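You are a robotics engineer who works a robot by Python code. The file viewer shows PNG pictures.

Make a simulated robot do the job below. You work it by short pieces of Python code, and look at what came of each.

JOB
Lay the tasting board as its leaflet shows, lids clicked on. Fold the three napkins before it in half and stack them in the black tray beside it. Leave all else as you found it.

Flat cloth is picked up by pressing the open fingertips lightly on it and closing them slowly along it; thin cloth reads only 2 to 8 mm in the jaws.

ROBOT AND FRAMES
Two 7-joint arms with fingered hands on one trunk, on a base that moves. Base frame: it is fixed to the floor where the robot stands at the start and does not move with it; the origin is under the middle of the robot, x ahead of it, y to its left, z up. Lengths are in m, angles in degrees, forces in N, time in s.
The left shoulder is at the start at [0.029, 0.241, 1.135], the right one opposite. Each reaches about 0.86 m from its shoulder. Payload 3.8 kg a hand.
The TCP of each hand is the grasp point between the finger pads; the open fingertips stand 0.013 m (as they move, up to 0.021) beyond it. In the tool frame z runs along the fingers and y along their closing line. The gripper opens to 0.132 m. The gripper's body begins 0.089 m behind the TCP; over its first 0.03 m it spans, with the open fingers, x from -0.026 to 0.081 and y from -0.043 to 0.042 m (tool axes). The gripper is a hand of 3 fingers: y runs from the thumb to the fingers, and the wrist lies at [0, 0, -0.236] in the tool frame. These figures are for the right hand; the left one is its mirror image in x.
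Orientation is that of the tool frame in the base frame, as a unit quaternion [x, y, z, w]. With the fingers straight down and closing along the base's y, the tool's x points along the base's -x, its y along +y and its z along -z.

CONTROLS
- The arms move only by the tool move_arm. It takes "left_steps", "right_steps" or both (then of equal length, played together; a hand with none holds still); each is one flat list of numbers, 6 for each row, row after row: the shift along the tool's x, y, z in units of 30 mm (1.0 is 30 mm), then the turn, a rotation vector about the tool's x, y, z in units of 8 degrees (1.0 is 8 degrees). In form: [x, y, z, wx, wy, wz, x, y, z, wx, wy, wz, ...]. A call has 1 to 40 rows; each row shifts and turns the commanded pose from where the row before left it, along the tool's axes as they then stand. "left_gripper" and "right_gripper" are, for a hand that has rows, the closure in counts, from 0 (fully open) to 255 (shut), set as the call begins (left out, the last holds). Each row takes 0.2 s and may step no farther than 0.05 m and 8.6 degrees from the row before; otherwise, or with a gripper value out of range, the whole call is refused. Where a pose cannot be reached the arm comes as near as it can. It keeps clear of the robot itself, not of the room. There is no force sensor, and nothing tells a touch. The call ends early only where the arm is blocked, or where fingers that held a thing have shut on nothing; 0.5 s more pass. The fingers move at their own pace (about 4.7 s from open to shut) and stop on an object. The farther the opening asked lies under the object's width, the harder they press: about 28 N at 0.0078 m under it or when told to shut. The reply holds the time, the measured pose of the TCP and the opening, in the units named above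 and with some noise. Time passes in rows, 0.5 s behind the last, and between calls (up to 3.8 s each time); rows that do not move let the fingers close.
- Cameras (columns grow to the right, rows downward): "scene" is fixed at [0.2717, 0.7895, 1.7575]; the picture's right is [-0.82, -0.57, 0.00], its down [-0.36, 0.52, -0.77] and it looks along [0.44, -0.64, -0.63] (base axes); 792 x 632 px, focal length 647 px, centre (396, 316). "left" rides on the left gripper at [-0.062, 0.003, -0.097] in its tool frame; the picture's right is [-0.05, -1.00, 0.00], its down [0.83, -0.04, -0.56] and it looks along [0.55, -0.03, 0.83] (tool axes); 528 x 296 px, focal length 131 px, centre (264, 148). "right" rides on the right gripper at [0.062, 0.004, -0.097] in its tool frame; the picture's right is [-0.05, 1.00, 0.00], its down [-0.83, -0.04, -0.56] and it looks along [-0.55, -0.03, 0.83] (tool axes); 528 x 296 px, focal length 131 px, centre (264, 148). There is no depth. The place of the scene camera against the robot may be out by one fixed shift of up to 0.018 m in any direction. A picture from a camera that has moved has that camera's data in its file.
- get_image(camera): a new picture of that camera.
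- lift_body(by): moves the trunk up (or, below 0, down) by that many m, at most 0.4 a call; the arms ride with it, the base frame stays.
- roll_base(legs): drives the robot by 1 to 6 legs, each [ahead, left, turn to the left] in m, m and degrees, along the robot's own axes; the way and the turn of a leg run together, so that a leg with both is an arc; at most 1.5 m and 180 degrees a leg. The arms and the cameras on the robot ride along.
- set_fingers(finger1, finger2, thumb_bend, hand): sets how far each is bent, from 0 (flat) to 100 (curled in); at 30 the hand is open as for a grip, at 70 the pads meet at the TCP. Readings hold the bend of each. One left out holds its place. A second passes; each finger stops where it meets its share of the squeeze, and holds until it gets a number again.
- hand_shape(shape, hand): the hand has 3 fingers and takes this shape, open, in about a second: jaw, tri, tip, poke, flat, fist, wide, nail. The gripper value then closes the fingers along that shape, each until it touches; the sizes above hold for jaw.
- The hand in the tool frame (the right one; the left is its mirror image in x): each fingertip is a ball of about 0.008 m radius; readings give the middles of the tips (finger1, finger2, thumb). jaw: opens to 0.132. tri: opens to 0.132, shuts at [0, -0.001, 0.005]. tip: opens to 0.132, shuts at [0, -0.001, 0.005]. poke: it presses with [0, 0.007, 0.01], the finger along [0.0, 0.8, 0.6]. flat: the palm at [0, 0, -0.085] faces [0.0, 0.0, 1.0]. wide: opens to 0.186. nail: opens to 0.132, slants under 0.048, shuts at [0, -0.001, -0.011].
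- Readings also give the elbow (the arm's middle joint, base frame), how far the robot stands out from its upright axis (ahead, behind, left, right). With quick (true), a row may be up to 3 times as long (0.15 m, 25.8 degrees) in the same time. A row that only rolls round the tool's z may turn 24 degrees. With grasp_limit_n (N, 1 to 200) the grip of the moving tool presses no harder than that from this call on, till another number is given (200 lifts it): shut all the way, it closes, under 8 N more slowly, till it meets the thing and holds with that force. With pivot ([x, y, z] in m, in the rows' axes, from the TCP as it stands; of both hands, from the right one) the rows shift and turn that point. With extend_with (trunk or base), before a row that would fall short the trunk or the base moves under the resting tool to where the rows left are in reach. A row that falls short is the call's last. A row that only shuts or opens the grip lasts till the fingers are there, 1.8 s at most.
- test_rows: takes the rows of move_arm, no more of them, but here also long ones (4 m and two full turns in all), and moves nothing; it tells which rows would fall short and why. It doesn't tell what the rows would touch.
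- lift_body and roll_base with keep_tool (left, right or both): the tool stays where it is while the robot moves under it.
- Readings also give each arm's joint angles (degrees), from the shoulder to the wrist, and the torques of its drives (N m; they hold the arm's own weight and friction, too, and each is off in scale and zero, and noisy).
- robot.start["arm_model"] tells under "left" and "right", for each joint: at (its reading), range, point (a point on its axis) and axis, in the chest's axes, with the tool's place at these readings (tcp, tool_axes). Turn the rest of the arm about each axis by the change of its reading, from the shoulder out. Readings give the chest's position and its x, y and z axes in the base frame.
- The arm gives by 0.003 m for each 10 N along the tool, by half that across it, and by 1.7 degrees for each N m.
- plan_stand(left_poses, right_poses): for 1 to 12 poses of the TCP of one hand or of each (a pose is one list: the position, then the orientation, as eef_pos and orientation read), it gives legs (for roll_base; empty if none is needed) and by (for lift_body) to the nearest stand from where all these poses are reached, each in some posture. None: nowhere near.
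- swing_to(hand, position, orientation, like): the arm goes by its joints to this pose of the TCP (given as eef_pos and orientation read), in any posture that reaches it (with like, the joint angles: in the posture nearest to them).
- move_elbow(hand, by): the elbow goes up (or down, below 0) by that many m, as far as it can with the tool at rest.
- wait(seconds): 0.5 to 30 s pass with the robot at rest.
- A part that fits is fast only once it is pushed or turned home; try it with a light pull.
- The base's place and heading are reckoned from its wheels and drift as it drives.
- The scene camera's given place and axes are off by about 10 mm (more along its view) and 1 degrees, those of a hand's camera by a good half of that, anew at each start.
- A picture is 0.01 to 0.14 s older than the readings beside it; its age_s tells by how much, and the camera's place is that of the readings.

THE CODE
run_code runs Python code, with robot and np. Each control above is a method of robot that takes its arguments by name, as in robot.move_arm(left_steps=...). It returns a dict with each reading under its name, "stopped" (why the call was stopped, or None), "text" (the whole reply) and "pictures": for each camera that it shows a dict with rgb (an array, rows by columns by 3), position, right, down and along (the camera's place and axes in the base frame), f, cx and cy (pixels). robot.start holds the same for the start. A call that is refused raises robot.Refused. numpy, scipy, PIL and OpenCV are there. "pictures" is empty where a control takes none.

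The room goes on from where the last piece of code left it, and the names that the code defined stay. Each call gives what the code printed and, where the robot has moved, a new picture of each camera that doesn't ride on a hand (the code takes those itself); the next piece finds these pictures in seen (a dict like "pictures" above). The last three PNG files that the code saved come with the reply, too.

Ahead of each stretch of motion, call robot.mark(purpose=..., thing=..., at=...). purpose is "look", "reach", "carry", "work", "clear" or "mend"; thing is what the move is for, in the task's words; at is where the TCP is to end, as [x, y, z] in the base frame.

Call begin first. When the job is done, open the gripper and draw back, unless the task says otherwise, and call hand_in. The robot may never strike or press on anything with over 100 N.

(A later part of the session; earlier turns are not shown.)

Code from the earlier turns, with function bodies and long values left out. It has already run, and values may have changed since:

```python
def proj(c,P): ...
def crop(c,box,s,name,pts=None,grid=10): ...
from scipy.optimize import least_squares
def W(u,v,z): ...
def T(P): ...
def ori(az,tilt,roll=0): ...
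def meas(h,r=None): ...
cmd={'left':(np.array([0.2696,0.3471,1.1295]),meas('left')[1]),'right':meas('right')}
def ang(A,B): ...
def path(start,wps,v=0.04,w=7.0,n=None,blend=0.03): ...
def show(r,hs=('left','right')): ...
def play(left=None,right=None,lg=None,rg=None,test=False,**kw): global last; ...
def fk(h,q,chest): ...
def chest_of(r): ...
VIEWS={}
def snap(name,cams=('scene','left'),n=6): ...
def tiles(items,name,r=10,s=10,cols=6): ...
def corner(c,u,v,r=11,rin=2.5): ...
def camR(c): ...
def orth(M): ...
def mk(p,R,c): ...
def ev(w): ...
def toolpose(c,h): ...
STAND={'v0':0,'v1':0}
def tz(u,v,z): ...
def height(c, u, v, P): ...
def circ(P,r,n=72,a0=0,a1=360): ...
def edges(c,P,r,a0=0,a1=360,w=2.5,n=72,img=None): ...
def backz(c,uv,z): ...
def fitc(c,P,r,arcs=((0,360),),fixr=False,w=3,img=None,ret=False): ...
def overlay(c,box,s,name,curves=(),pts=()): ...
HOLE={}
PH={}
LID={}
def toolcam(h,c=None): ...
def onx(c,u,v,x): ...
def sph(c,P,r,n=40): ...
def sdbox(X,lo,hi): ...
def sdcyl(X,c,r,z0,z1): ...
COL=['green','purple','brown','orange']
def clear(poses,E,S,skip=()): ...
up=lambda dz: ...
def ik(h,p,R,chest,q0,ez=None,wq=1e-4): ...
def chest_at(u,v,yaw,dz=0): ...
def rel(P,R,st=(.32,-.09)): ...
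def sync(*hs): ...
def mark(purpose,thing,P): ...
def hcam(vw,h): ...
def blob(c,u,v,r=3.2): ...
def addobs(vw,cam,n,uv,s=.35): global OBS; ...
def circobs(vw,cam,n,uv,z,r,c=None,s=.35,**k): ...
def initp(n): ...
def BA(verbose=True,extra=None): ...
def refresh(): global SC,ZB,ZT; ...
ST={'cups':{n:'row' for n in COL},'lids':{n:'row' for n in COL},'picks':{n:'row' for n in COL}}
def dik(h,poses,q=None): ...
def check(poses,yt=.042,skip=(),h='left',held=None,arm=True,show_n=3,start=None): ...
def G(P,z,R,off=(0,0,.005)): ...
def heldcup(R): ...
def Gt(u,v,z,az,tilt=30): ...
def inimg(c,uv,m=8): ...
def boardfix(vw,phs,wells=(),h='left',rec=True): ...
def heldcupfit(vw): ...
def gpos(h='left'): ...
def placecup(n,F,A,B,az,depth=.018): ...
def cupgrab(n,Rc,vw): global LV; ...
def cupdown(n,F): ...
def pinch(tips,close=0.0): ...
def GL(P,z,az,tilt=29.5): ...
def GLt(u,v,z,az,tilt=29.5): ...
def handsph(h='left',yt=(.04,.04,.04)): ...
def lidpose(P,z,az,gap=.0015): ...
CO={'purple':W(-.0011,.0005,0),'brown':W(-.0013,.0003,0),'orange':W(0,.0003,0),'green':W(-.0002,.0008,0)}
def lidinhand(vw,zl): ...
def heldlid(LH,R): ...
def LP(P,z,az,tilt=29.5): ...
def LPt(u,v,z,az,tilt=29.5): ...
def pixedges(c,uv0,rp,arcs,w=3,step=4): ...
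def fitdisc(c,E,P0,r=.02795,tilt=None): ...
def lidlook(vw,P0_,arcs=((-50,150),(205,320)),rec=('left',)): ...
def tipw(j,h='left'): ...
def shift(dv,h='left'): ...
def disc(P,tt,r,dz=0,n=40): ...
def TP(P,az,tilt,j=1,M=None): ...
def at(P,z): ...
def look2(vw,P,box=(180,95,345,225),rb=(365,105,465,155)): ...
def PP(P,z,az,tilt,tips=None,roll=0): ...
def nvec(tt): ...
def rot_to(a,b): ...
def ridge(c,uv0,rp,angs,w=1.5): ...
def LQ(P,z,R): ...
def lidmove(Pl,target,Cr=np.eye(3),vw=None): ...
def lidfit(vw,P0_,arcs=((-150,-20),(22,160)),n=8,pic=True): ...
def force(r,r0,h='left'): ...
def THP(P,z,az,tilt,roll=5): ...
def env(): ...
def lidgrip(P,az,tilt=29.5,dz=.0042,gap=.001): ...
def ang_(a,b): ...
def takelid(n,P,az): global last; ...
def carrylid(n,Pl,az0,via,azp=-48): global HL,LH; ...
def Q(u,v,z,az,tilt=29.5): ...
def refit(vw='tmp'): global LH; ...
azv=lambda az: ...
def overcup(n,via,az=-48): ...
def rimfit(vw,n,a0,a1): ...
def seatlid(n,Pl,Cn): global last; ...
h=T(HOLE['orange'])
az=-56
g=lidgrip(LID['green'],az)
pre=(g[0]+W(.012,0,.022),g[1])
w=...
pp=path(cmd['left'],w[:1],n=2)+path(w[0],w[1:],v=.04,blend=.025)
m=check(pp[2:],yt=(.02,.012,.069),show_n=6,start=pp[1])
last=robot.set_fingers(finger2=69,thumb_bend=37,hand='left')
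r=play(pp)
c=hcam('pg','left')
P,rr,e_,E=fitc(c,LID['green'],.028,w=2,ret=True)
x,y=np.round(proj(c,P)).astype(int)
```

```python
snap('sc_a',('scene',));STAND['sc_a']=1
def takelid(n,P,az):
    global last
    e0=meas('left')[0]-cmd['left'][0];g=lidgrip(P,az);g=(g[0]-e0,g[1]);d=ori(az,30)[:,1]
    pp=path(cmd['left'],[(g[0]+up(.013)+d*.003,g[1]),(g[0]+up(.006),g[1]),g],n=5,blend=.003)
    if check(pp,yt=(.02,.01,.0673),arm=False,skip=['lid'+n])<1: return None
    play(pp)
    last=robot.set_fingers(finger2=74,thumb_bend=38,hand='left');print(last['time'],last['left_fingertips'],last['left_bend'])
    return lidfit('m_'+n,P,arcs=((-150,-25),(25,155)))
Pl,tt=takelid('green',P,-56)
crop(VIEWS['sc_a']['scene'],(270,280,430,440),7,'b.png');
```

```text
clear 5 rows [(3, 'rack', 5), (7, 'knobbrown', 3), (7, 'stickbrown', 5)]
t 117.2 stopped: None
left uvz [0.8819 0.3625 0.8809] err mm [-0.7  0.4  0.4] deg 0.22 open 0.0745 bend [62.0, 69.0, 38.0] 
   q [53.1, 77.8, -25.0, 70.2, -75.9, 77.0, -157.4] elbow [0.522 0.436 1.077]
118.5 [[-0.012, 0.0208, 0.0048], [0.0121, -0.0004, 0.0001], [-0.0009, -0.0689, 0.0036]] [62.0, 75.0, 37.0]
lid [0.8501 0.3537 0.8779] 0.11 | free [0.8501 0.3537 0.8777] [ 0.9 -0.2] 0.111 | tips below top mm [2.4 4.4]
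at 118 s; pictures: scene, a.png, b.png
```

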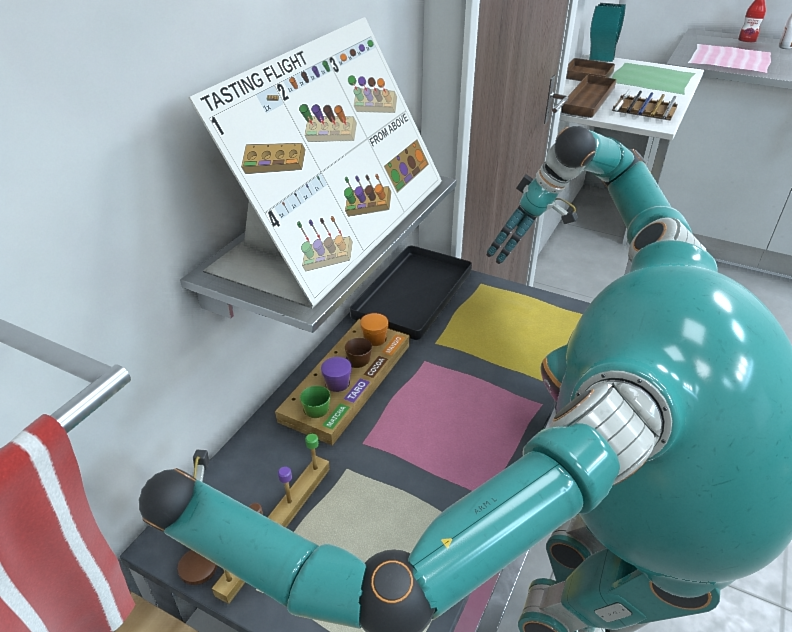

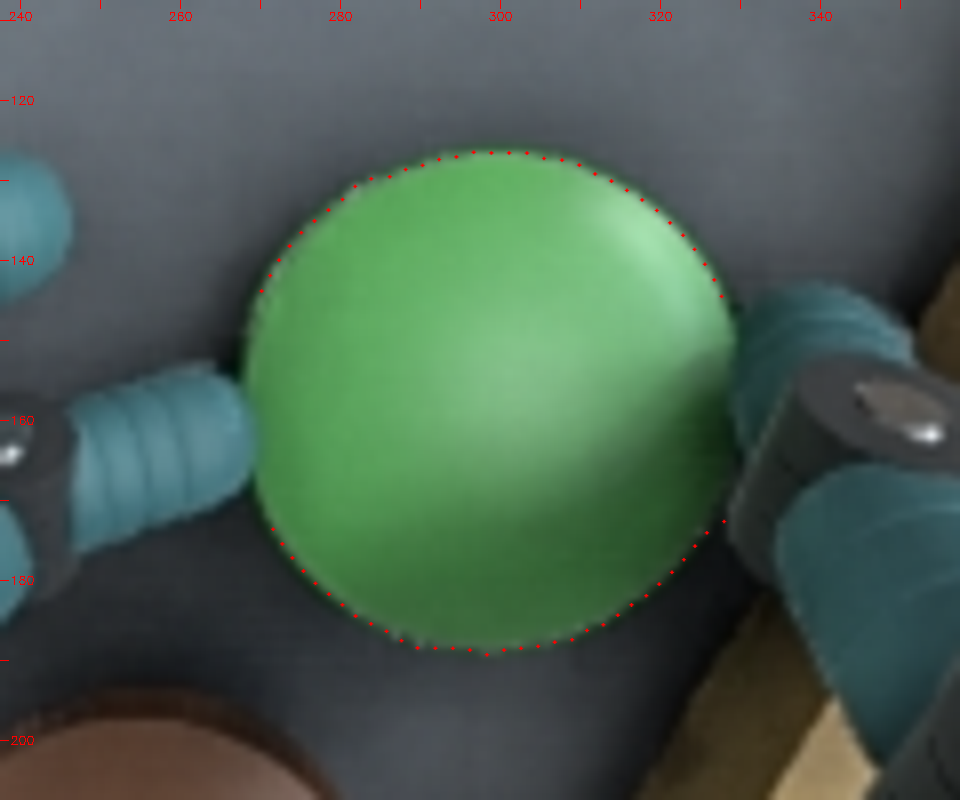

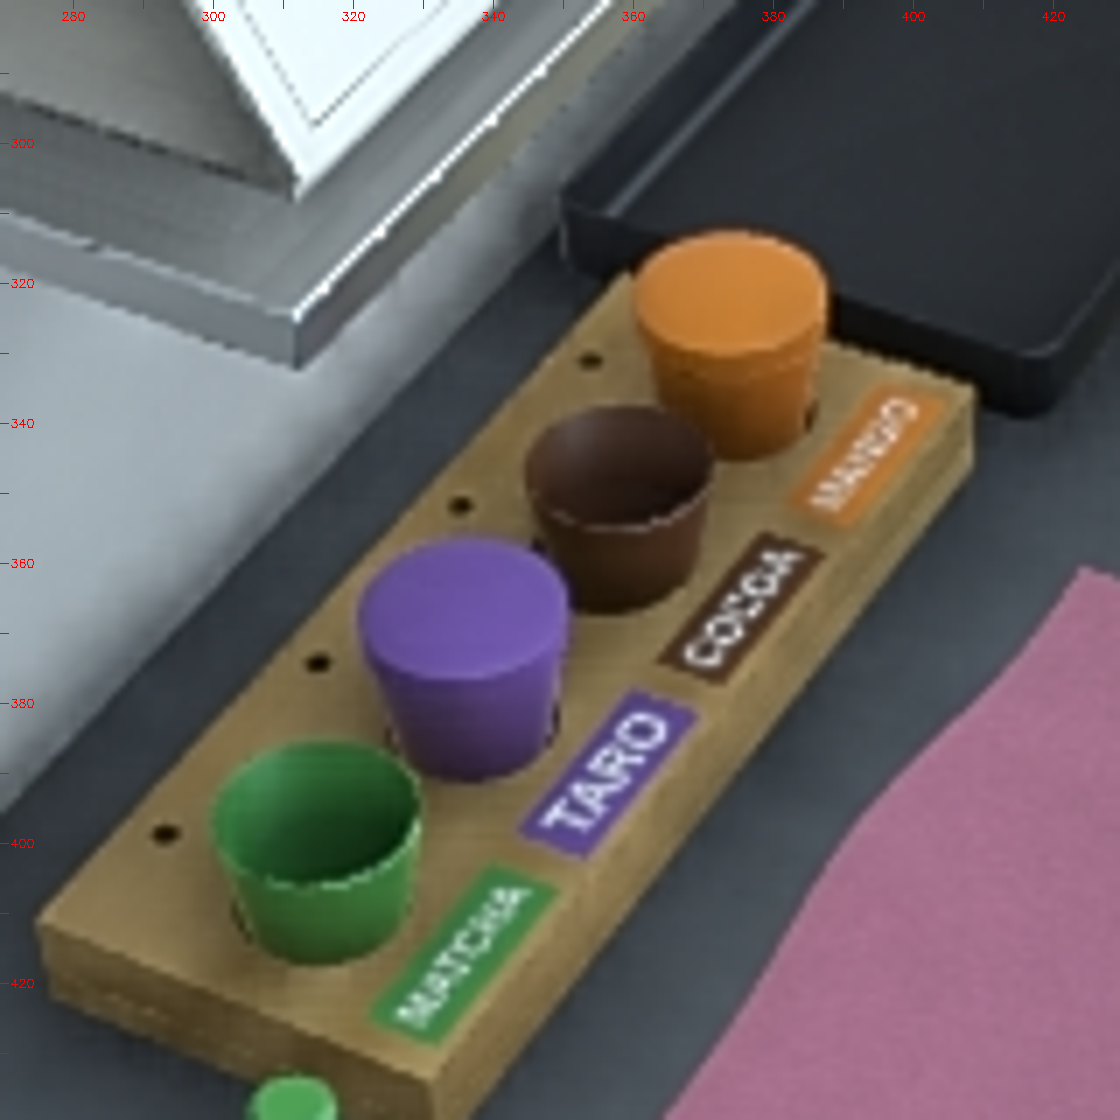

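```python
n='green';p,R=meas('left');LH=R.T@(Pl-p);HL=heldlid(LH,R);ST['lids'][n]='hand';s=T(Pl);e=W(-.001,0,.001)
hh=T(HOLE[n]+CO[n]-azv(-48)*.010)
w=[Q(s[0]+.010,s[1]+.001,s[2]+.007,-56),Q(s[0]+.033,s[1]-.008,.91,-56),Q(.887,.28,.945,-53,31),Q(.88,.17,.954,-49,31),Q(hh[0]-.001,hh[1],.948,-48)]
pp=path(cmd['left'],w[:1],n=2)+path(w[0],w[1:],v=.036,blend=.025)
check(pp[:2],yt=(.02,.002,.069),held=None,show_n=4)
m=check(pp[2:],yt=(.02,.002,.069),held=HL,show_n=6,start=pp[1])
if m>=3:
    mark('carry','green lid',Q(*T(HOLE[n]+CO[n])[:2],.938,-48)[0])
    r=play(pp);print(r['left_fingertips'],r['left_bend']);vw='o_'+n
    Pl,tt=refit(vw);c=hcam(vw,'left')
    overlay(c,(200,70,400,230),6,'b.png',[circ(HOLE[k]+CO[k]+up(.0347),.0263,36) for k in COL]+[circ(PH[k],.003,8) for k in COL]+[circ(Pl,.028,18)])
    Cn=rimfit(vw,n,-95,25)
```

```text
pred q [  56.   76.  -26.   67.  -77.   79. -158.] elbow [0.534 0.43  1.077]
  clear 2 rows [(5, 'rack', 1), (9, 'stickbrown', 1), (11, 'knobbrown', 1), (21, 'knoborange', 1)]
  pred q [  70.   69.  -35.  103.  -94.   76. -102.] elbow [0.586 0.396 1.083]
  clear 10 rows [(3, 'cupgreen', 10), (9, 'shelf', 9), (17, 'knobbrown', 1), (18, 'wall', 3), (20, 'rack', 1), (22, 'stickbrown', 1)]
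t 121.3 stopped: None
left uvz [0.881  0.1204 0.9504] err mm [-1.7  0.1 -0.1] deg 0.50 open 0.0755 bend [62.0, 75.0, 38.0] 
   q [69.8, 69.5, -34.2, 103.9, -94.3, 75.3, -102.6] elbow [0.584 0.397 1.082]
[[-0.012, 0.0208, 0.0048], [0.0124, -0.0006, -0.0002], [-0.0009, -0.0689, 0.0036]] [62.0, 75.0, 38.0]
lid [0.8502 0.107  0.9466] 0.128 | free [0.8502 0.1066 0.9462] [ 0.7 -2.8] 0.134 | tips below top mm [2.1 4.1]
rim vs expected mm [-0.9 -0.5  0. ] res 0.31
at 121 s; pictures: scene, b.png
```

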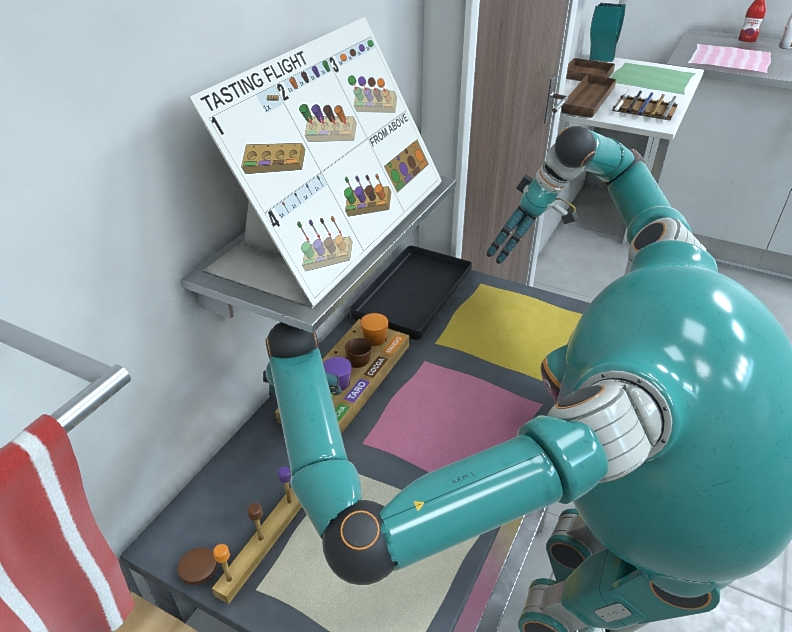

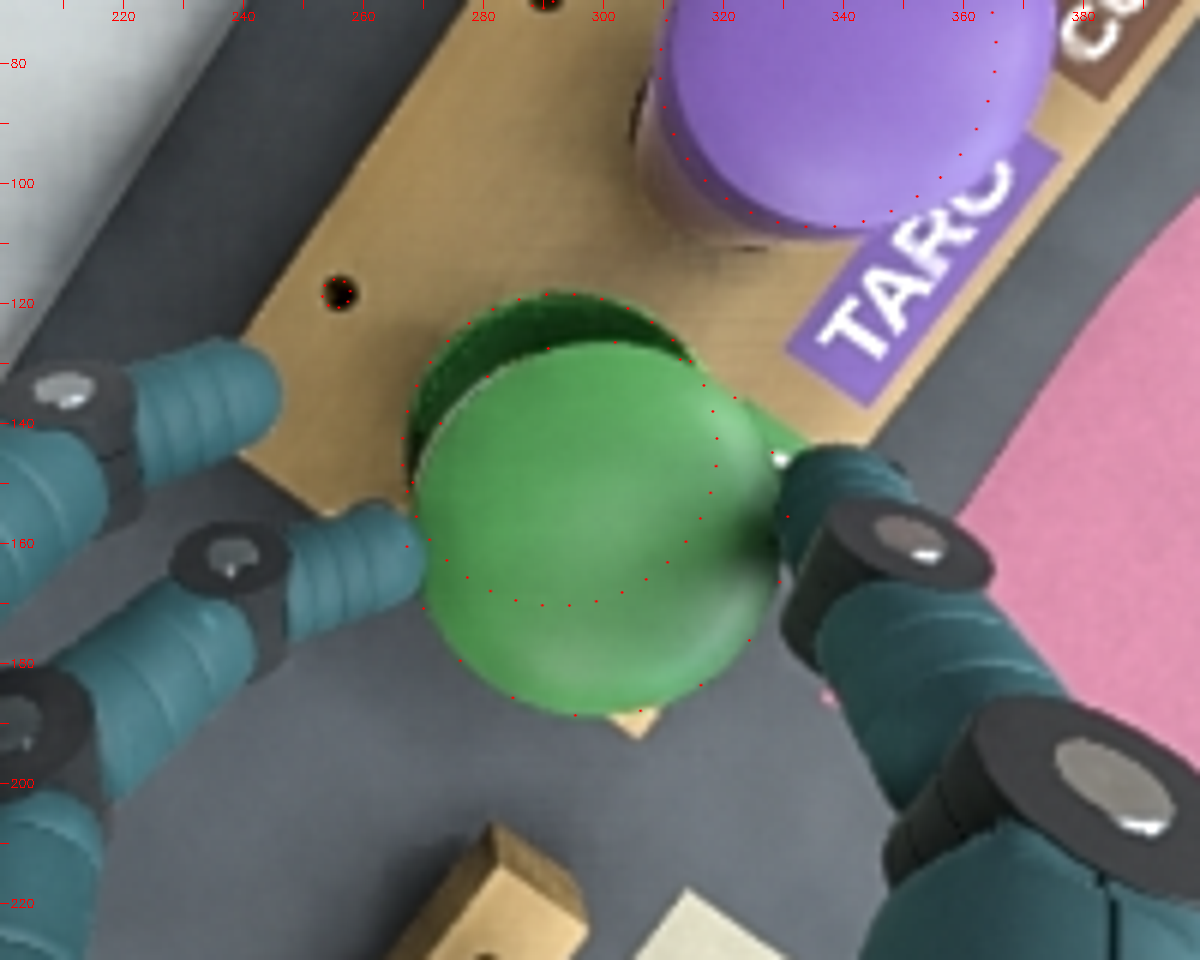

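```python
overlay(c,(260,108,330,162),16,'a.png',[circ(Cn,.026,72)])
P0_=HOLE[n]+CO[n]+up(.0347)
overlay(c,(260,108,330,162),16,'b.png',[circ(P0_,.0262,72)])
```

```text
at 121 s; pictures: a.png, b.png
```

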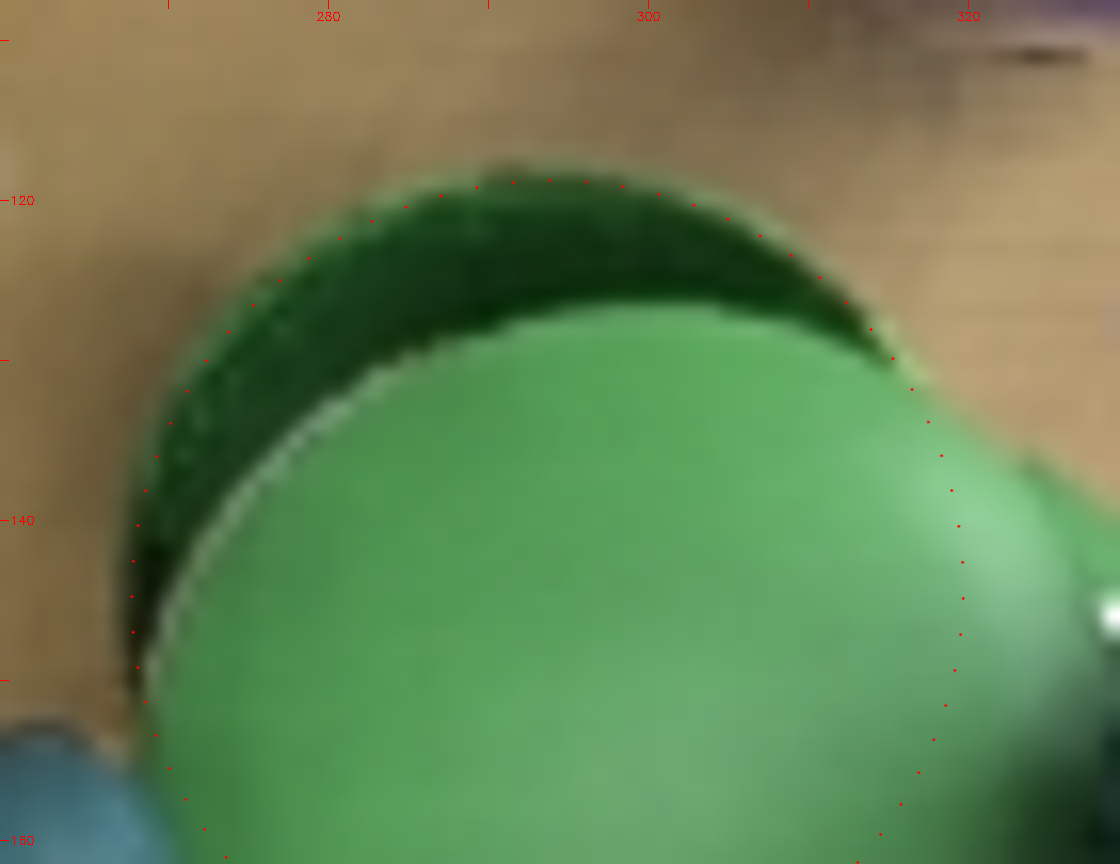

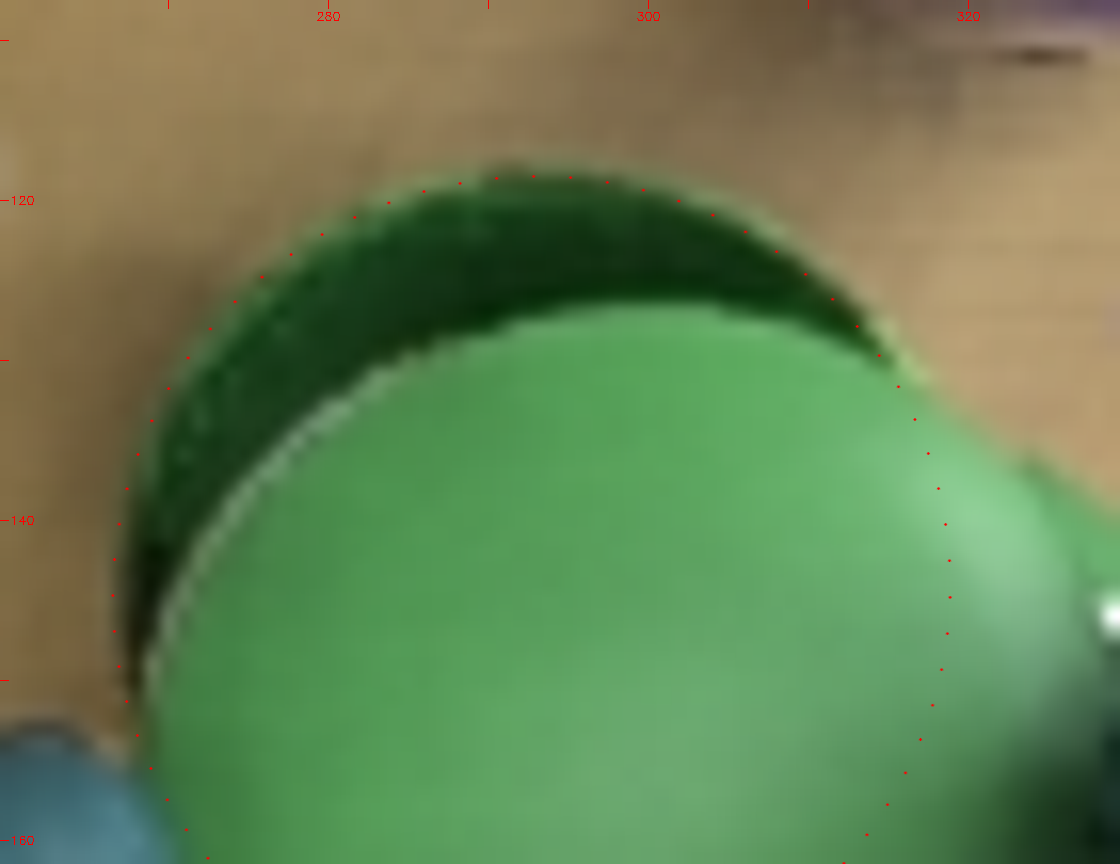

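```python
rgb=c['rgb'].astype(np.float32);img=((rgb[...,1]-rgb[...,0])*2)[...,None]
for a0,a1 in ((-95,25),(-85,20),(-100,35)):
  for nm,im_,rr in (('outer',img,.0263),('inner',rgb[...,1:2],.0252)):
    P=P0_.copy()
    for w_ in (2.5,1.5):
        E=edges(c,P,rr,a0,a1,w_,50,im_);X=backz(c,E,P[2])
        s_=least_squares(lambda x:(np.linalg.norm(X[:,:2]-x,axis=1)-rr)*1000,P[:2],loss='cauchy',f_scale=.4,x_scale=.001);P[:2]=s_.x
    s2=least_squares(lambda x:(np.linalg.norm(X[:,:2]-x[:2],axis=1)-x[2])*1000,np.r_[P[:2],rr],loss='cauchy',f_scale=.4,x_scale=.001)
    print(a0,a1,nm,(T(P-P0_)*1000).round(1),np.median(np.abs(s_.fun)).round(2),'free',(T(np.r_[s2.x[:2],P[2]]-P0_)*1000).round(1),round(s2.x[2]*1000,1))
    if nm=='outer' and a0==-95: Co=P.copy();crop(c,(260,108,330,162),16,'a.png',E)
```

```text
-95 25 outer [-0.3 -0.8  0. ] 0.13 free [-0.7 -0.5  0. ] 26.8
-95 25 inner [-0.5 -1.2  0. ] 0.23 free [-0.7 -1.   0. ] 25.5
-85 20 outer [-0.2 -0.7  0. ] 0.12 free [-0.9 -0.3  0. ] 27.0
-85 20 inner [-0.5 -1.2  0. ] 0.25 free [-0.8 -1.   0. ] 25.5
-100 35 outer [-0.2 -0.7  0. ] 0.13 free [-0.7 -0.4  0. ] 26.8
-100 35 inner [-0.5 -1.2  0. ] 0.23 free [-0.9 -0.8  0. ] 25.7
at 121 s; pictures: a.png
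```

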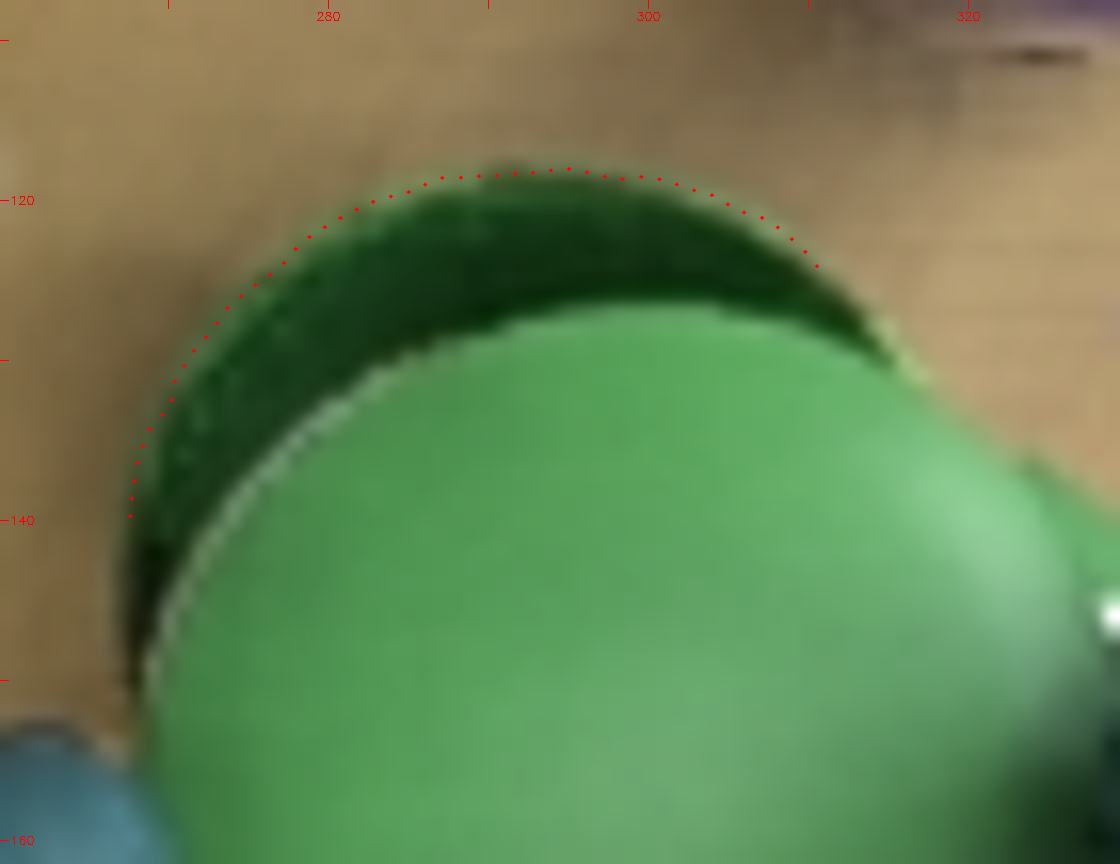

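```python
Cn=P0_+W(-.0005,-.0007,0)
def seatlid(n,Pl,Cn):
    global last
    g1=lidmove(Pl,at(Cn,.9452));r0=play(path(cmd['left'],[g1],n=2))
    p,R=meas('left');Pl=p+R@LH;print('above: off mm',(T(Pl-Cn)*1000).round(1))
    g1=lidmove(Pl,at(Cn,Pl[2]-.0012));g2=lidmove(Pl,at(Cn,.9370))
    r=play([g1]+path(g1,[g2],n=3));print(r['left_fingertips'],'F',force(r,r0))
    P,tt=lidfit('s_'+n,at(Cn,.939),arcs=((-150,-25),(25,155)));print('off mm',(T(P-Cn)*1000).round(1));return P
Ps=seatlid(n,Pl,Cn)
d=snap('sr',('right',),n=10);crop(d['right'],(330,90,480,160),8,'b.png');
```

```text
t 122.0 stopped: None
left uvz [0.8898 0.1121 0.9485] err mm [-1.2  0.1 -0.6] deg 0.22 open 0.0755 bend [62.0, 75.0, 38.0] 
   q [71.7, 67.4, -35.5, 102.0, -95.6, 76.2, -101.9] elbow [0.594 0.388 1.08 ]
above: off mm [ 0.6 -0.3 14.6]
t 123.1 stopped: None
left uvz [0.8895 0.1128 0.9427] err mm [-0.8  0.4  1.4] deg 0.14 open 0.0757 bend [62.0, 75.0, 38.0] 
   q [70.9, 67.3, -35.7, 102.1, -96.0, 75.4, -102.1] elbow [0.593 0.388 1.077]
[[-0.012, 0.0208, 0.0048], [0.0124, -0.0006, -0.0002], [-0.0009, -0.0689, 0.0036]] F [-0.3  1.2  3.3]
lid [0.8584 0.0997 0.9415] 0.239 | free [0.8587 0.0998 0.941 ] [4.7 1.7] 0.181 | tips below top mm [4.6 6.6]
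off mm [-0.   0.9 11.3]
at 123 s; pictures: scene, a.png, b.png
```

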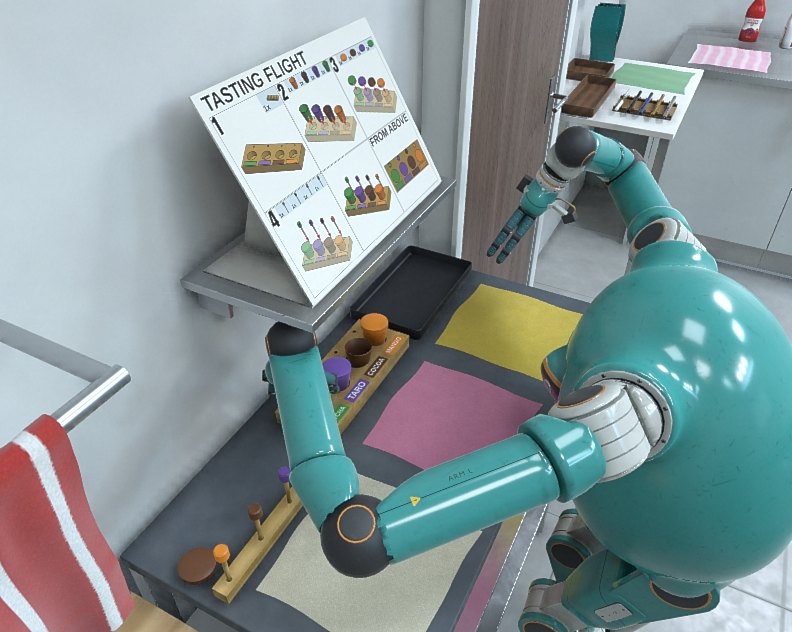

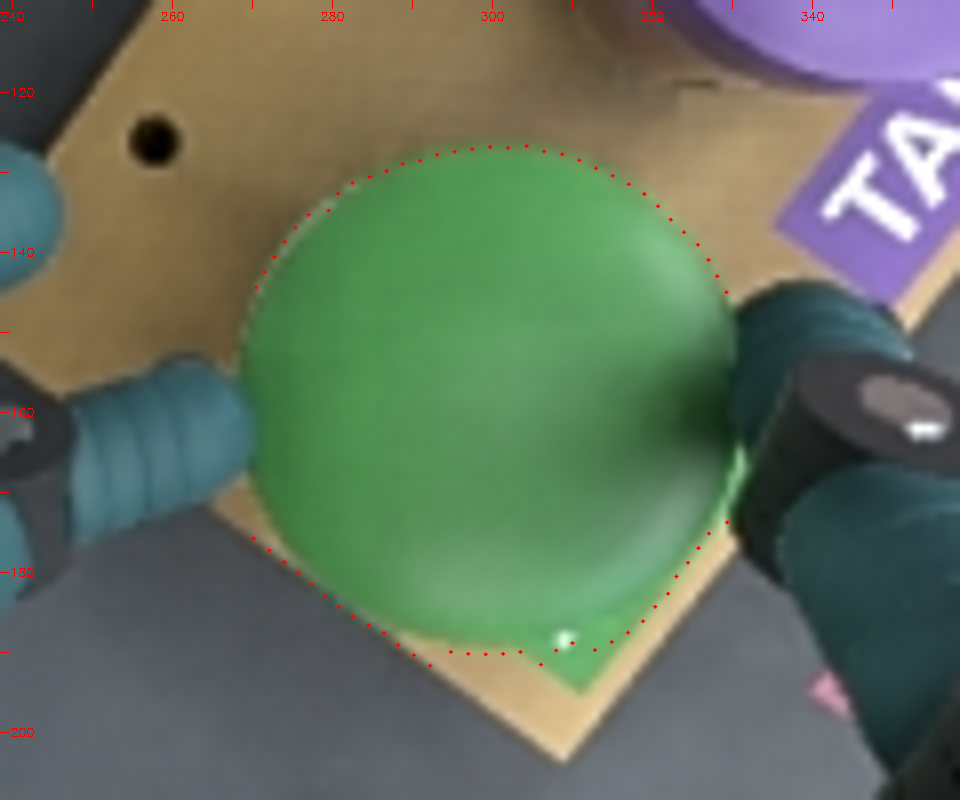

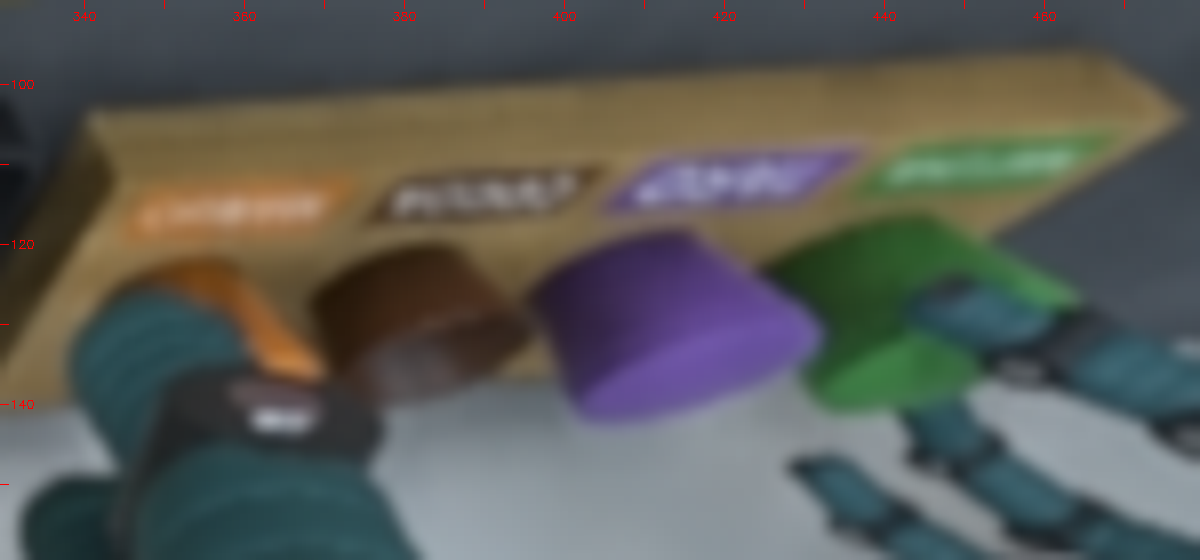

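```python
p,R=meas('left');Pe=p+R@LH;print('by hand',(T(Pe-Cn)*1000).round(1))
c=hcam('s_green','left');P=Pe.copy()
for w_ in (1.2,.8):
    uv=proj(c,P);rp=c['f']*.028/((P-c['position'])@c['along']);E=pixedges(c,uv,rp+.3,((-150,-25),(85,150)),w=w_);P,tt,e_=fitdisc(c,E,P)
print((T(P-Cn)*1000).round(1),e_);crop(c,(240,110,360,210),8,'a.png',E)
ST['lids']['green']='in';CO['green']=at(Cn-HOLE['green'],0)
for az in (-20,-24,-28,-32,-36):
    g=lidgrip(LID['brown'],az);pre=(g[0]+W(.012,0,.022),g[1])
    print(az);check([pre,g],yt=(.02,.0105,.0675),skip=['lidbrown'],start=pre,show_n=6,arm=False)
```

```text
by hand [0.4 0.3 8.8]
[ 0.   0.9 10.8] 0.287
-20
  clear 2 rows [(0, 'knoborange', 2), (7, 'stickorange', 2), (13, 'towel', 2), (15, 'rack', 2), (43, 'knobbrown', 2), (46, 'stickbrown', 2)]
-24
  clear 2 rows [(1, 'knoborange', 2), (7, 'towel', 2), (8, 'stickorange', 2), (14, 'rack', 2), (45, 'knobbrown', 2), (46, 'stickbrown', 2)]
-28
  clear 2 rows [(1, 'knoborange', 2), (1, 'towel', 1), (8, 'stickorange', 2), (12, 'rack', 2), (46, 'stickbrown', 2), (47, 'knobbrown', 2)]
-32
  clear 2 rows [(-4, 'towel', 2), (2, 'knoborange', 2), (8, 'stickorange', 2), (10, 'rack', 2), (47, 'stickbrown', 2), (49, 'knobbrown', 2)]
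-36
  clear 2 rows [(-9, 'towel', 2), (3, 'knoborange', 2), (8, 'stickorange', 2), (9, 'rack', 2), (48, 'stickbrown', 2), (51, 'knobbrown', 2)]
at 123 s; pictures: a.png
```

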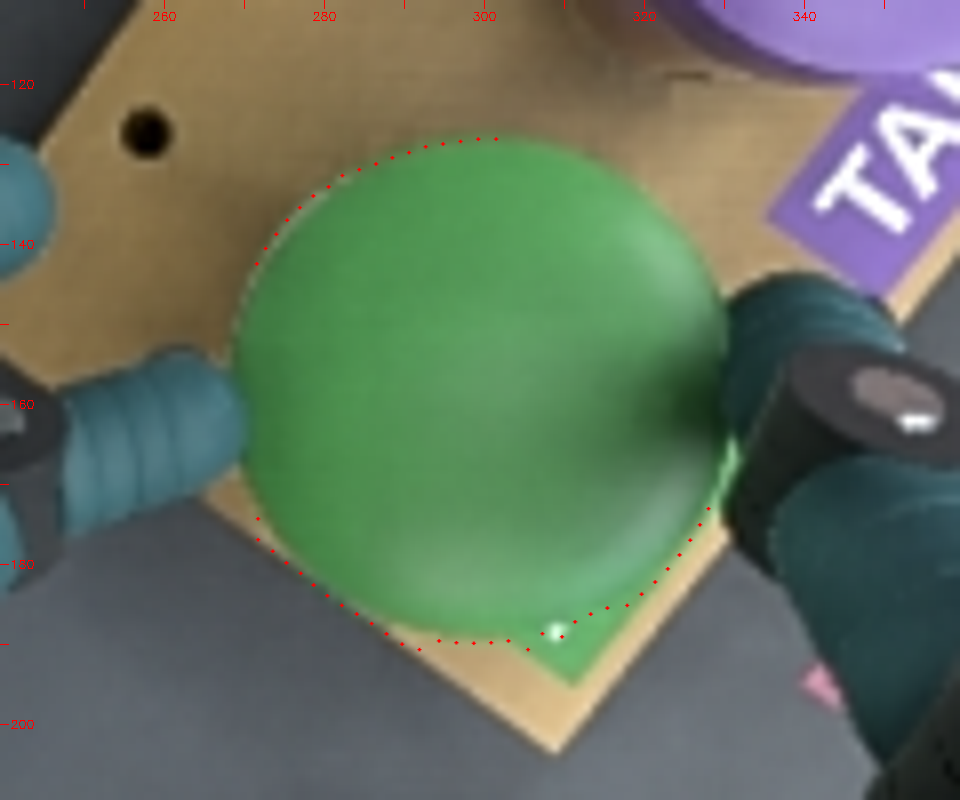

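```python
import io,contextlib
def quiet(f,*a,**k):
    b=io.StringIO()
    with contextlib.redirect_stdout(b): r=f(*a,**k)
    return r,b.getvalue()
for tl in (25,26.5,28):
  for az in (-22,-27,-32,-37):
    g=lidgrip(LID['brown'],az,tl);pre=(g[0]+W(.012,0,.022),g[1])
    print(tl,az,quiet(check,[pre,g],yt=(.02,.0105,.0675),skip=['lidbrown'],start=pre,show_n=4,arm=False)[1].strip())
hb=T(HOLE['brown']+CO['brown'])
for tl in (25,26.5,28,29.5):
    g=GLt(hb[0],hb[1],.9445-.004,-48,tl)
    print(tl,quiet(check,[g],yt=(.02,.002,.0685),start=g,show_n=5,arm=False)[1].strip())
```

```text
25 -22 clear 2 rows [(6, 'knoborange', 2), (13, 'stickorange', 2), (16, 'rack', 2), (17, 'towel', 2)]
25 -27 clear 2 rows [(6, 'knoborange', 2), (10, 'towel', 2), (13, 'stickorange', 2), (14, 'rack', 2)]
25 -32 clear 2 rows [(5, 'towel', 2), (6, 'knoborange', 2), (12, 'rack', 2), (13, 'stickorange', 2)]
25 -37 clear 2 rows [(0, 'towel', 1), (6, 'knoborange', 2), (10, 'rack', 2), (12, 'stickorange', 2)]
26.5 -22 clear 2 rows [(4, 'knoborange', 2), (11, 'stickorange', 2), (14, 'towel', 2), (16, 'rack', 2)]
26.5 -27 clear 2 rows [(4, 'knoborange', 2), (8, 'towel', 2), (11, 'stickorange', 2), (13, 'rack', 2)]
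26.5 -32 clear 2 rows [(2, 'towel', 2), (5, 'knoborange', 2), (11, 'rack', 2), (11, 'stickorange', 2)]
26.5 -37 clear 2 rows [(-4, 'towel', 1), (5, 'knoborange', 2), (9, 'rack', 2), (10, 'stickorange', 2)]
28 -22 clear 2 rows [(2, 'knoborange', 2), (9, 'stickorange', 2), (12, 'towel', 2), (15, 'rack', 2)]
28 -27 clear 2 rows [(3, 'knoborange', 2), (5, 'towel', 2), (10, 'stickorange', 2), (13, 'rack', 2)]
28 -32 clear 2 rows [(-1, 'towel', 1), (3, 'knoborange', 2), (10, 'stickorange', 2), (11, 'rack', 2)]
28 -37 clear 2 rows [(-7, 'towel', 1), (4, 'knoborange', 2), (9, 'rack', 2), (9, 'stickorange', 2)]
25 clear 1 rows [(2, 'cupbrown', 1), (4, 'shelf', 1), (19, 'lidorange', 1), (19, 'lidpurple', 1), (22, 'cuporange', 1)]
26.5 clear 1 rows [(2, 'cupbrown', 1), (7, 'shelf', 1), (19, 'lidorange', 1), (19, 'lidpurple', 1), (22, 'cuporange', 1)]
28 clear 1 rows [(2, 'cupbrown', 1), (9, 'shelf', 1), (19, 'lidorange', 1), (19, 'lidpurple', 1), (22, 'cuporange', 1)]
29.5 clear 1 rows [(2, 'cupbrown', 1), (12, 'shelf', 1), (19, 'lidorange', 1), (19, 'lidpurple', 1), (22, 'cuporange', 1)]
at 123 s; pictures: none, as the robot has not moved
```

```python
TH0=np.array([-0.0005,-0.0672,0.004])
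azb,tlb=-23,27
g=lidgrip(LID['brown'],azb,tlb);pre=(g[0]+W(.012,0,.022),g[1])
h=T(HOLE['green']+CO['green']);dy=ori(-48,30)[:,1]
w=[(GLt(h[0],h[1],.949,-48,32)[0]-dy*.0005,GLt(h[0],h[1],.949,-48,32)[1]),GLt(.875,.15,.955,-46,34),GLt(.895,.26,.94,-36,30),GLt(.893,.39,.92,-25,27),pre]
print((T(w[0][0]-cmd['left'][0])*1000).round(1))
pp=path(cmd['left'],w[:1],n=2)+path(w[0],w[1:],v=.04,blend=.025)
check(pp[:2],yt=(.02,.012,.069),skip=['lidgreen','cupgreen'],show_n=4)
m=check(pp[2:],yt=(.02,.012,.069),show_n=7,start=pp[1])
```

```text
[-5.6 -0.3 16.1]
  pred q [  70.   69.  -34.  104.  -95.   74. -102.] elbow [0.585 0.396 1.08 ]
  clear 2 rows [(8, 'shelf', 2), (20, 'lidpurple', 1), (22, 'cuppurple', 1), (32, 'board', 1)]
  pred q [  49.   86.  -25.   71.  -80.   68. -129.] elbow [0.494 0.452 1.108]
  clear 11 rows [(1, 'lidgreen', 1), (7, 'shelf', 1), (10, 'cupgreen', 1), (10, 'lidbrown', 11), (11, 'towel', 11), (18, 'knoborange', 11), (25, 'stickorange', 11)]
at 123 s; pictures: none, as the robot has not moved
```

```python
q0=Q(h[0],h[1],.9565,-48,34)
w=[(q0[0]-dy*.0015,q0[1]),GLt(.875,.15,.958,-46,35),GLt(.895,.26,.94,-36,30),GLt(.893,.39,.92,-25,27),pre]
print((T(w[0][0]-cmd['left'][0])*1000).round(1))
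pp=path(cmd['left'],w[:1],n=2)+path(w[0],w[1:],v=.04,blend=.025)
m0=check(pp[:2],yt=(.02,.012,.069),skip=['lidgreen','cupgreen'],show_n=4)
m=check(pp[2:],yt=(.02,.012,.069),show_n=7,start=pp[1])
if min(m,m0)>=4:
    mark('clear','green lid',w[0][0])
    last=robot.set_fingers(finger2=69,hand='left');print(last['left_fingertips'],last['left_bend'])
    mark('reach','brown lid',g[0])
    r=play(pp);print(r['left_fingertips'])
    STAND['pb']=1;snap('pb',('left',));c=hcam('pb','left')
    P,rr,e_,E=fitc(c,LID['brown'],.028,w=2,ret=True);print(T(P),rr,e_,T(LID['brown']))
    x,y=np.round(proj(c,P)).astype(int);crop(c,(x-90,y-70,x+110,y+110),5,'a.png',E)
```

```text
[-1.5 -0.7 18.7]
  pred q [  69.   69.  -33.  104.  -95.   72. -102.] elbow [0.582 0.398 1.078]
  clear 2 rows [(10, 'shelf', 2), (19, 'lidpurple', 1), (22, 'cuppurple', 1), (32, 'board', 1)]
  pred q [  49.   86.  -25.   71.  -80.   68. -129.] elbow [0.494 0.452 1.108]
  clear 11 rows [(3, 'lidgreen', 1), (8, 'shelf', 1), (10, 'lidbrown', 11), (11, 'towel', 11), (12, 'cupgreen', 1), (18, 'knoborange', 11), (25, 'stickorange', 11)]
at 123 s; pictures: none, as the robot has not moved
```

```python
mark('clear','green lid',w[0][0])
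last=robot.set_fingers(finger2=69,hand='left');print(last['left_fingertips'],last['left_bend'])
mark('reach','brown lid',g[0])
r=play(pp);print(r['left_fingertips'])
STAND['pb']=1;snap('pb',('left',));c=hcam('pb','left')
P,rr,e_,E=fitc(c,LID['brown'],.028,w=2,ret=True);print(T(P),rr,e_,T(LID['brown']))
x,y=np.round(proj(c,P)).astype(int);crop(c,(x-90,y-70,x+110,y+130),5,'a.png',E)
```

```text
[[-0.012, 0.0208, 0.0048], [0.0125, 0.0092, 0.0058], [-0.0005, -0.0675, 0.0035]] [62.0, 69.0, 38.0]
t 127.3 stopped: None
left uvz [0.8854 0.454  0.903 ] err mm [-1.2  0.6  0.2] deg 0.24 open 0.0725 bend [62.0, 69.0, 38.0] 
   q [48.1, 85.2, -23.0, 70.8, -81.2, 68.4, -129.1] elbow [0.494 0.452 1.106]
[[-0.012, 0.0208, 0.0048], [0.0125, 0.0106, 0.0062], [0.0001, -0.0669, 0.0039]]
[0.8544 0.4292 0.8771] 0.027665797246836387 0.19 [0.8551 0.4298 0.8771]
at 127 s; pictures: scene, a.png
```

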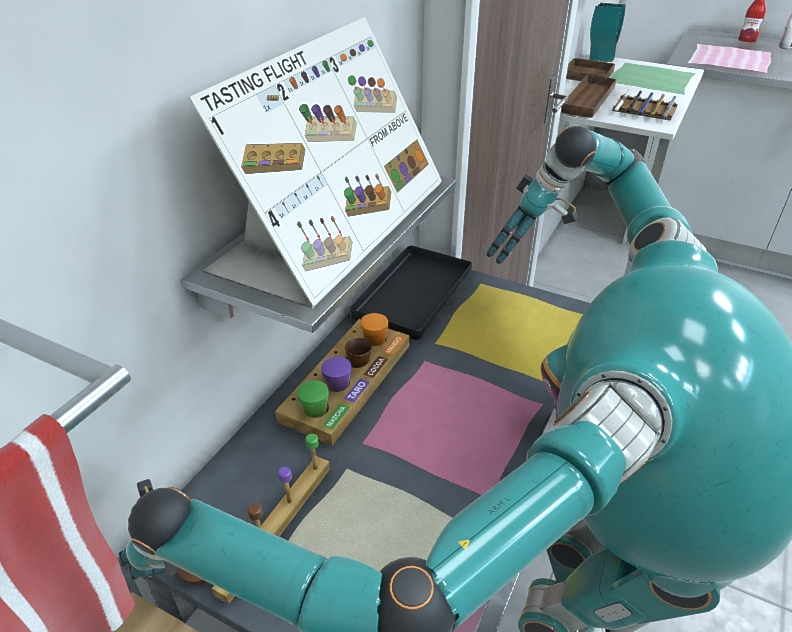

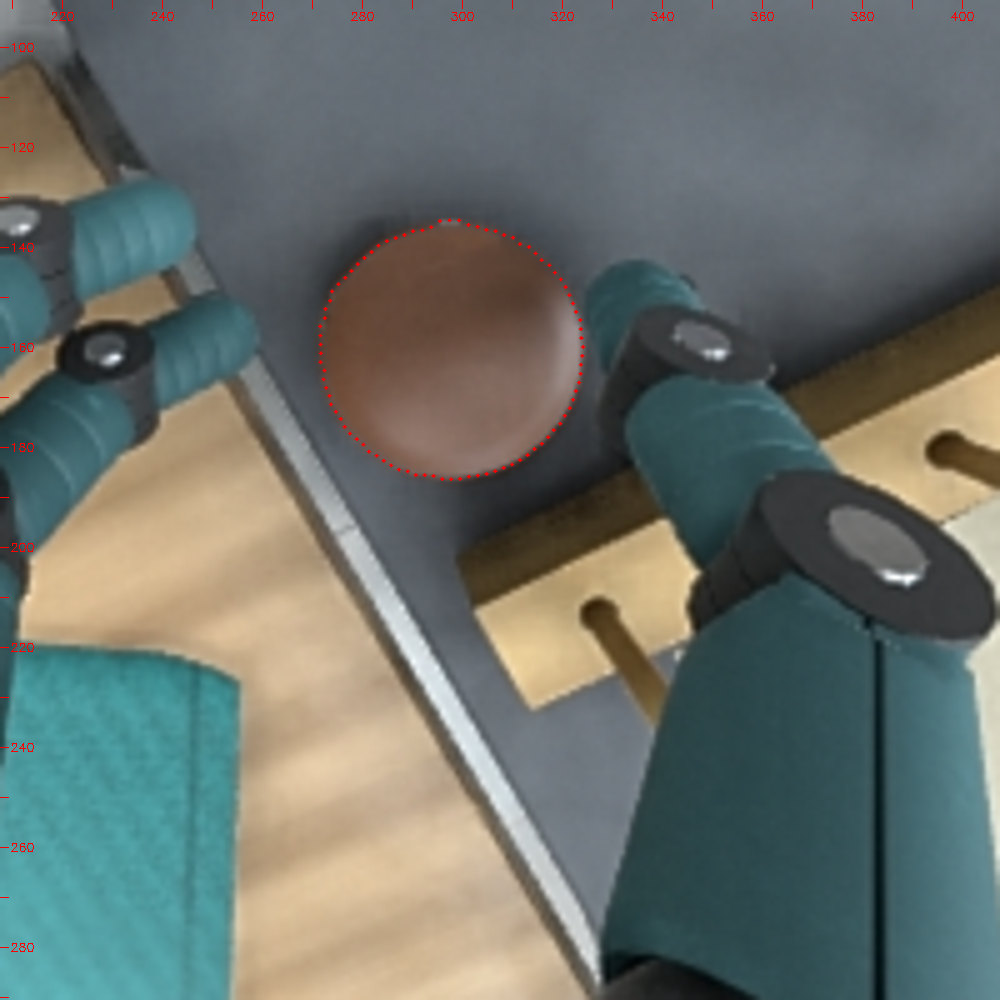

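```python
def takelid(n,P,az,tl=29.5):
    global last
    e0=meas('left')[0]-cmd['left'][0];g=lidgrip(P,az,tl);g=(g[0]-e0,g[1]);d=ori(az,30)[:,1]
    pp=path(cmd['left'],[(g[0]+up(.013)+d*.003,g[1]),(g[0]+up(.006),g[1]),g],n=5,blend=.003)
    if check(pp,yt=(.02,.01,.0673),arm=False,skip=['lid'+n])<1: return None
    play(pp)
    last=robot.set_fingers(finger2=74,hand='left');print(last['time'],last['left_fingertips'],last['left_bend'])
    return lidfit('m_'+n,P,arcs=((-150,-25),(25,155)))
Pl,tt=takelid('brown',P,azb,tlb)
```

```text
clear 5 rows [(5, 'knoborange', 5), (10, 'towel', 2), (12, 'stickorange', 5)]
t 128.5 stopped: None
left uvz [0.8738 0.4532 0.8809] err mm [-1.3  1.   0.3] deg 0.34 open 0.0725 bend [62.0, 69.0, 38.0] 
   q [43.1, 85.9, -22.3, 73.5, -80.2, 64.7, -128.9] elbow [0.481 0.456 1.103]
129.8 [[-0.012, 0.0208, 0.0048], [0.0121, -0.0008, -0.0006], [-0.0002, -0.0709, 0.0032]] [62.0, 75.0, 37.0]
lid [0.85   0.4267 0.8776] 0.132 | free [0.8499 0.4261 0.8775] [ 1.7 -4.7] 0.073 | tips below top mm [1.3 4.2]
at 130 s; pictures: scene, a.png
```

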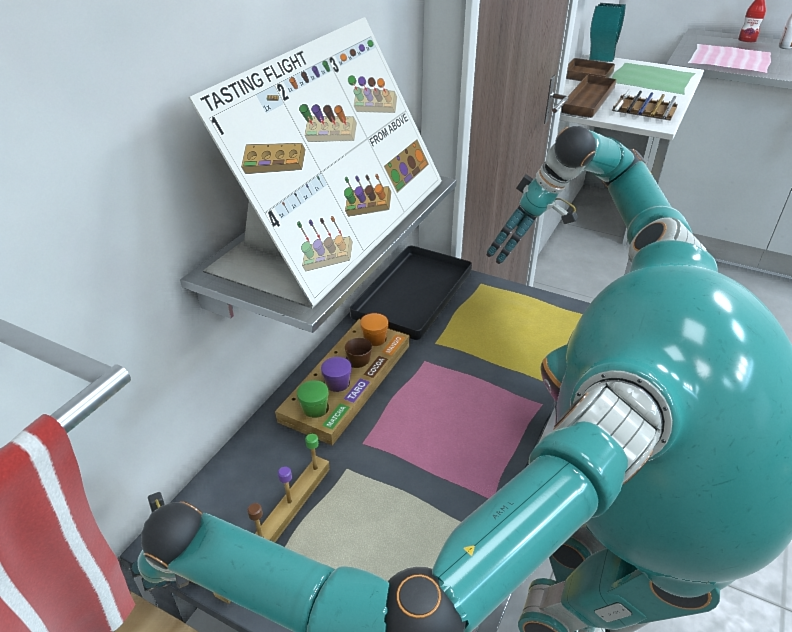

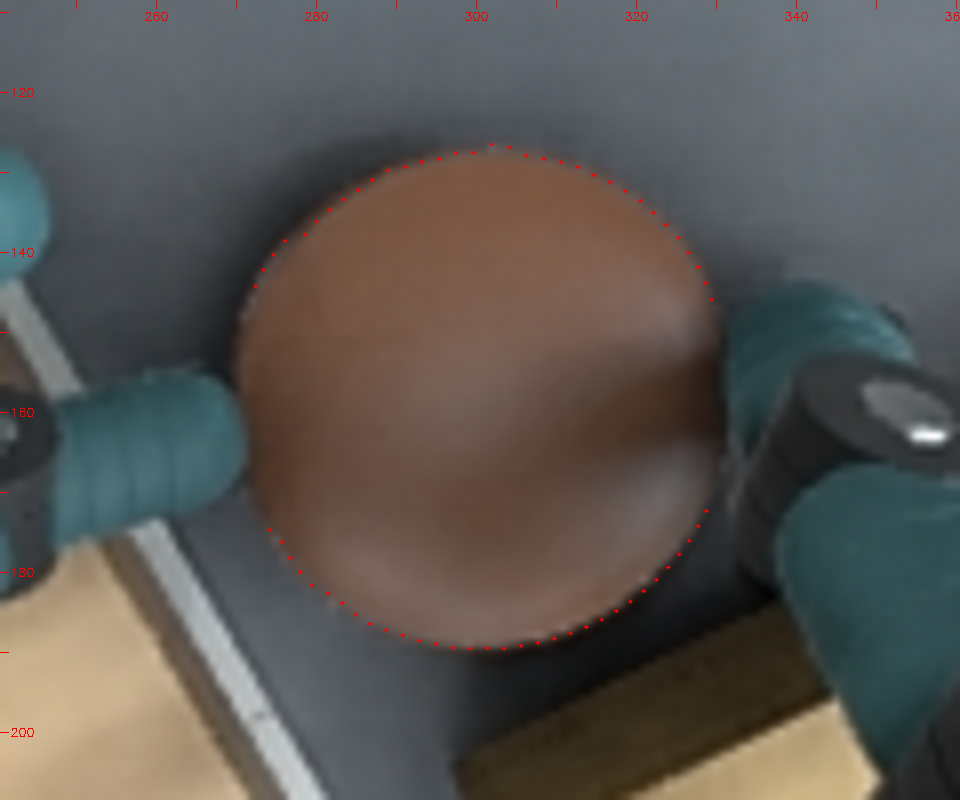

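```python
last=robot.set_fingers(thumb_bend=38,hand='left');print(last['time'],last['left_fingertips'],last['left_bend'])
Pl,tt=lidfit('m_brown',Pl,arcs=((-150,-25),(25,155)))
```

```text
130.8 [[-0.012, 0.0208, 0.0048], [0.0117, 0.0016, 0.0008], [0.0004, -0.0679, 0.0031]] [62.0, 74.0, 40.0]
lid [0.8519 0.4289 0.8781] 0.179 | free [0.852  0.4283 0.8776] [ 2.3 -3.8] 0.108 | tips below top mm [2.7 4.6]
at 131 s; pictures: scene, a.png
```

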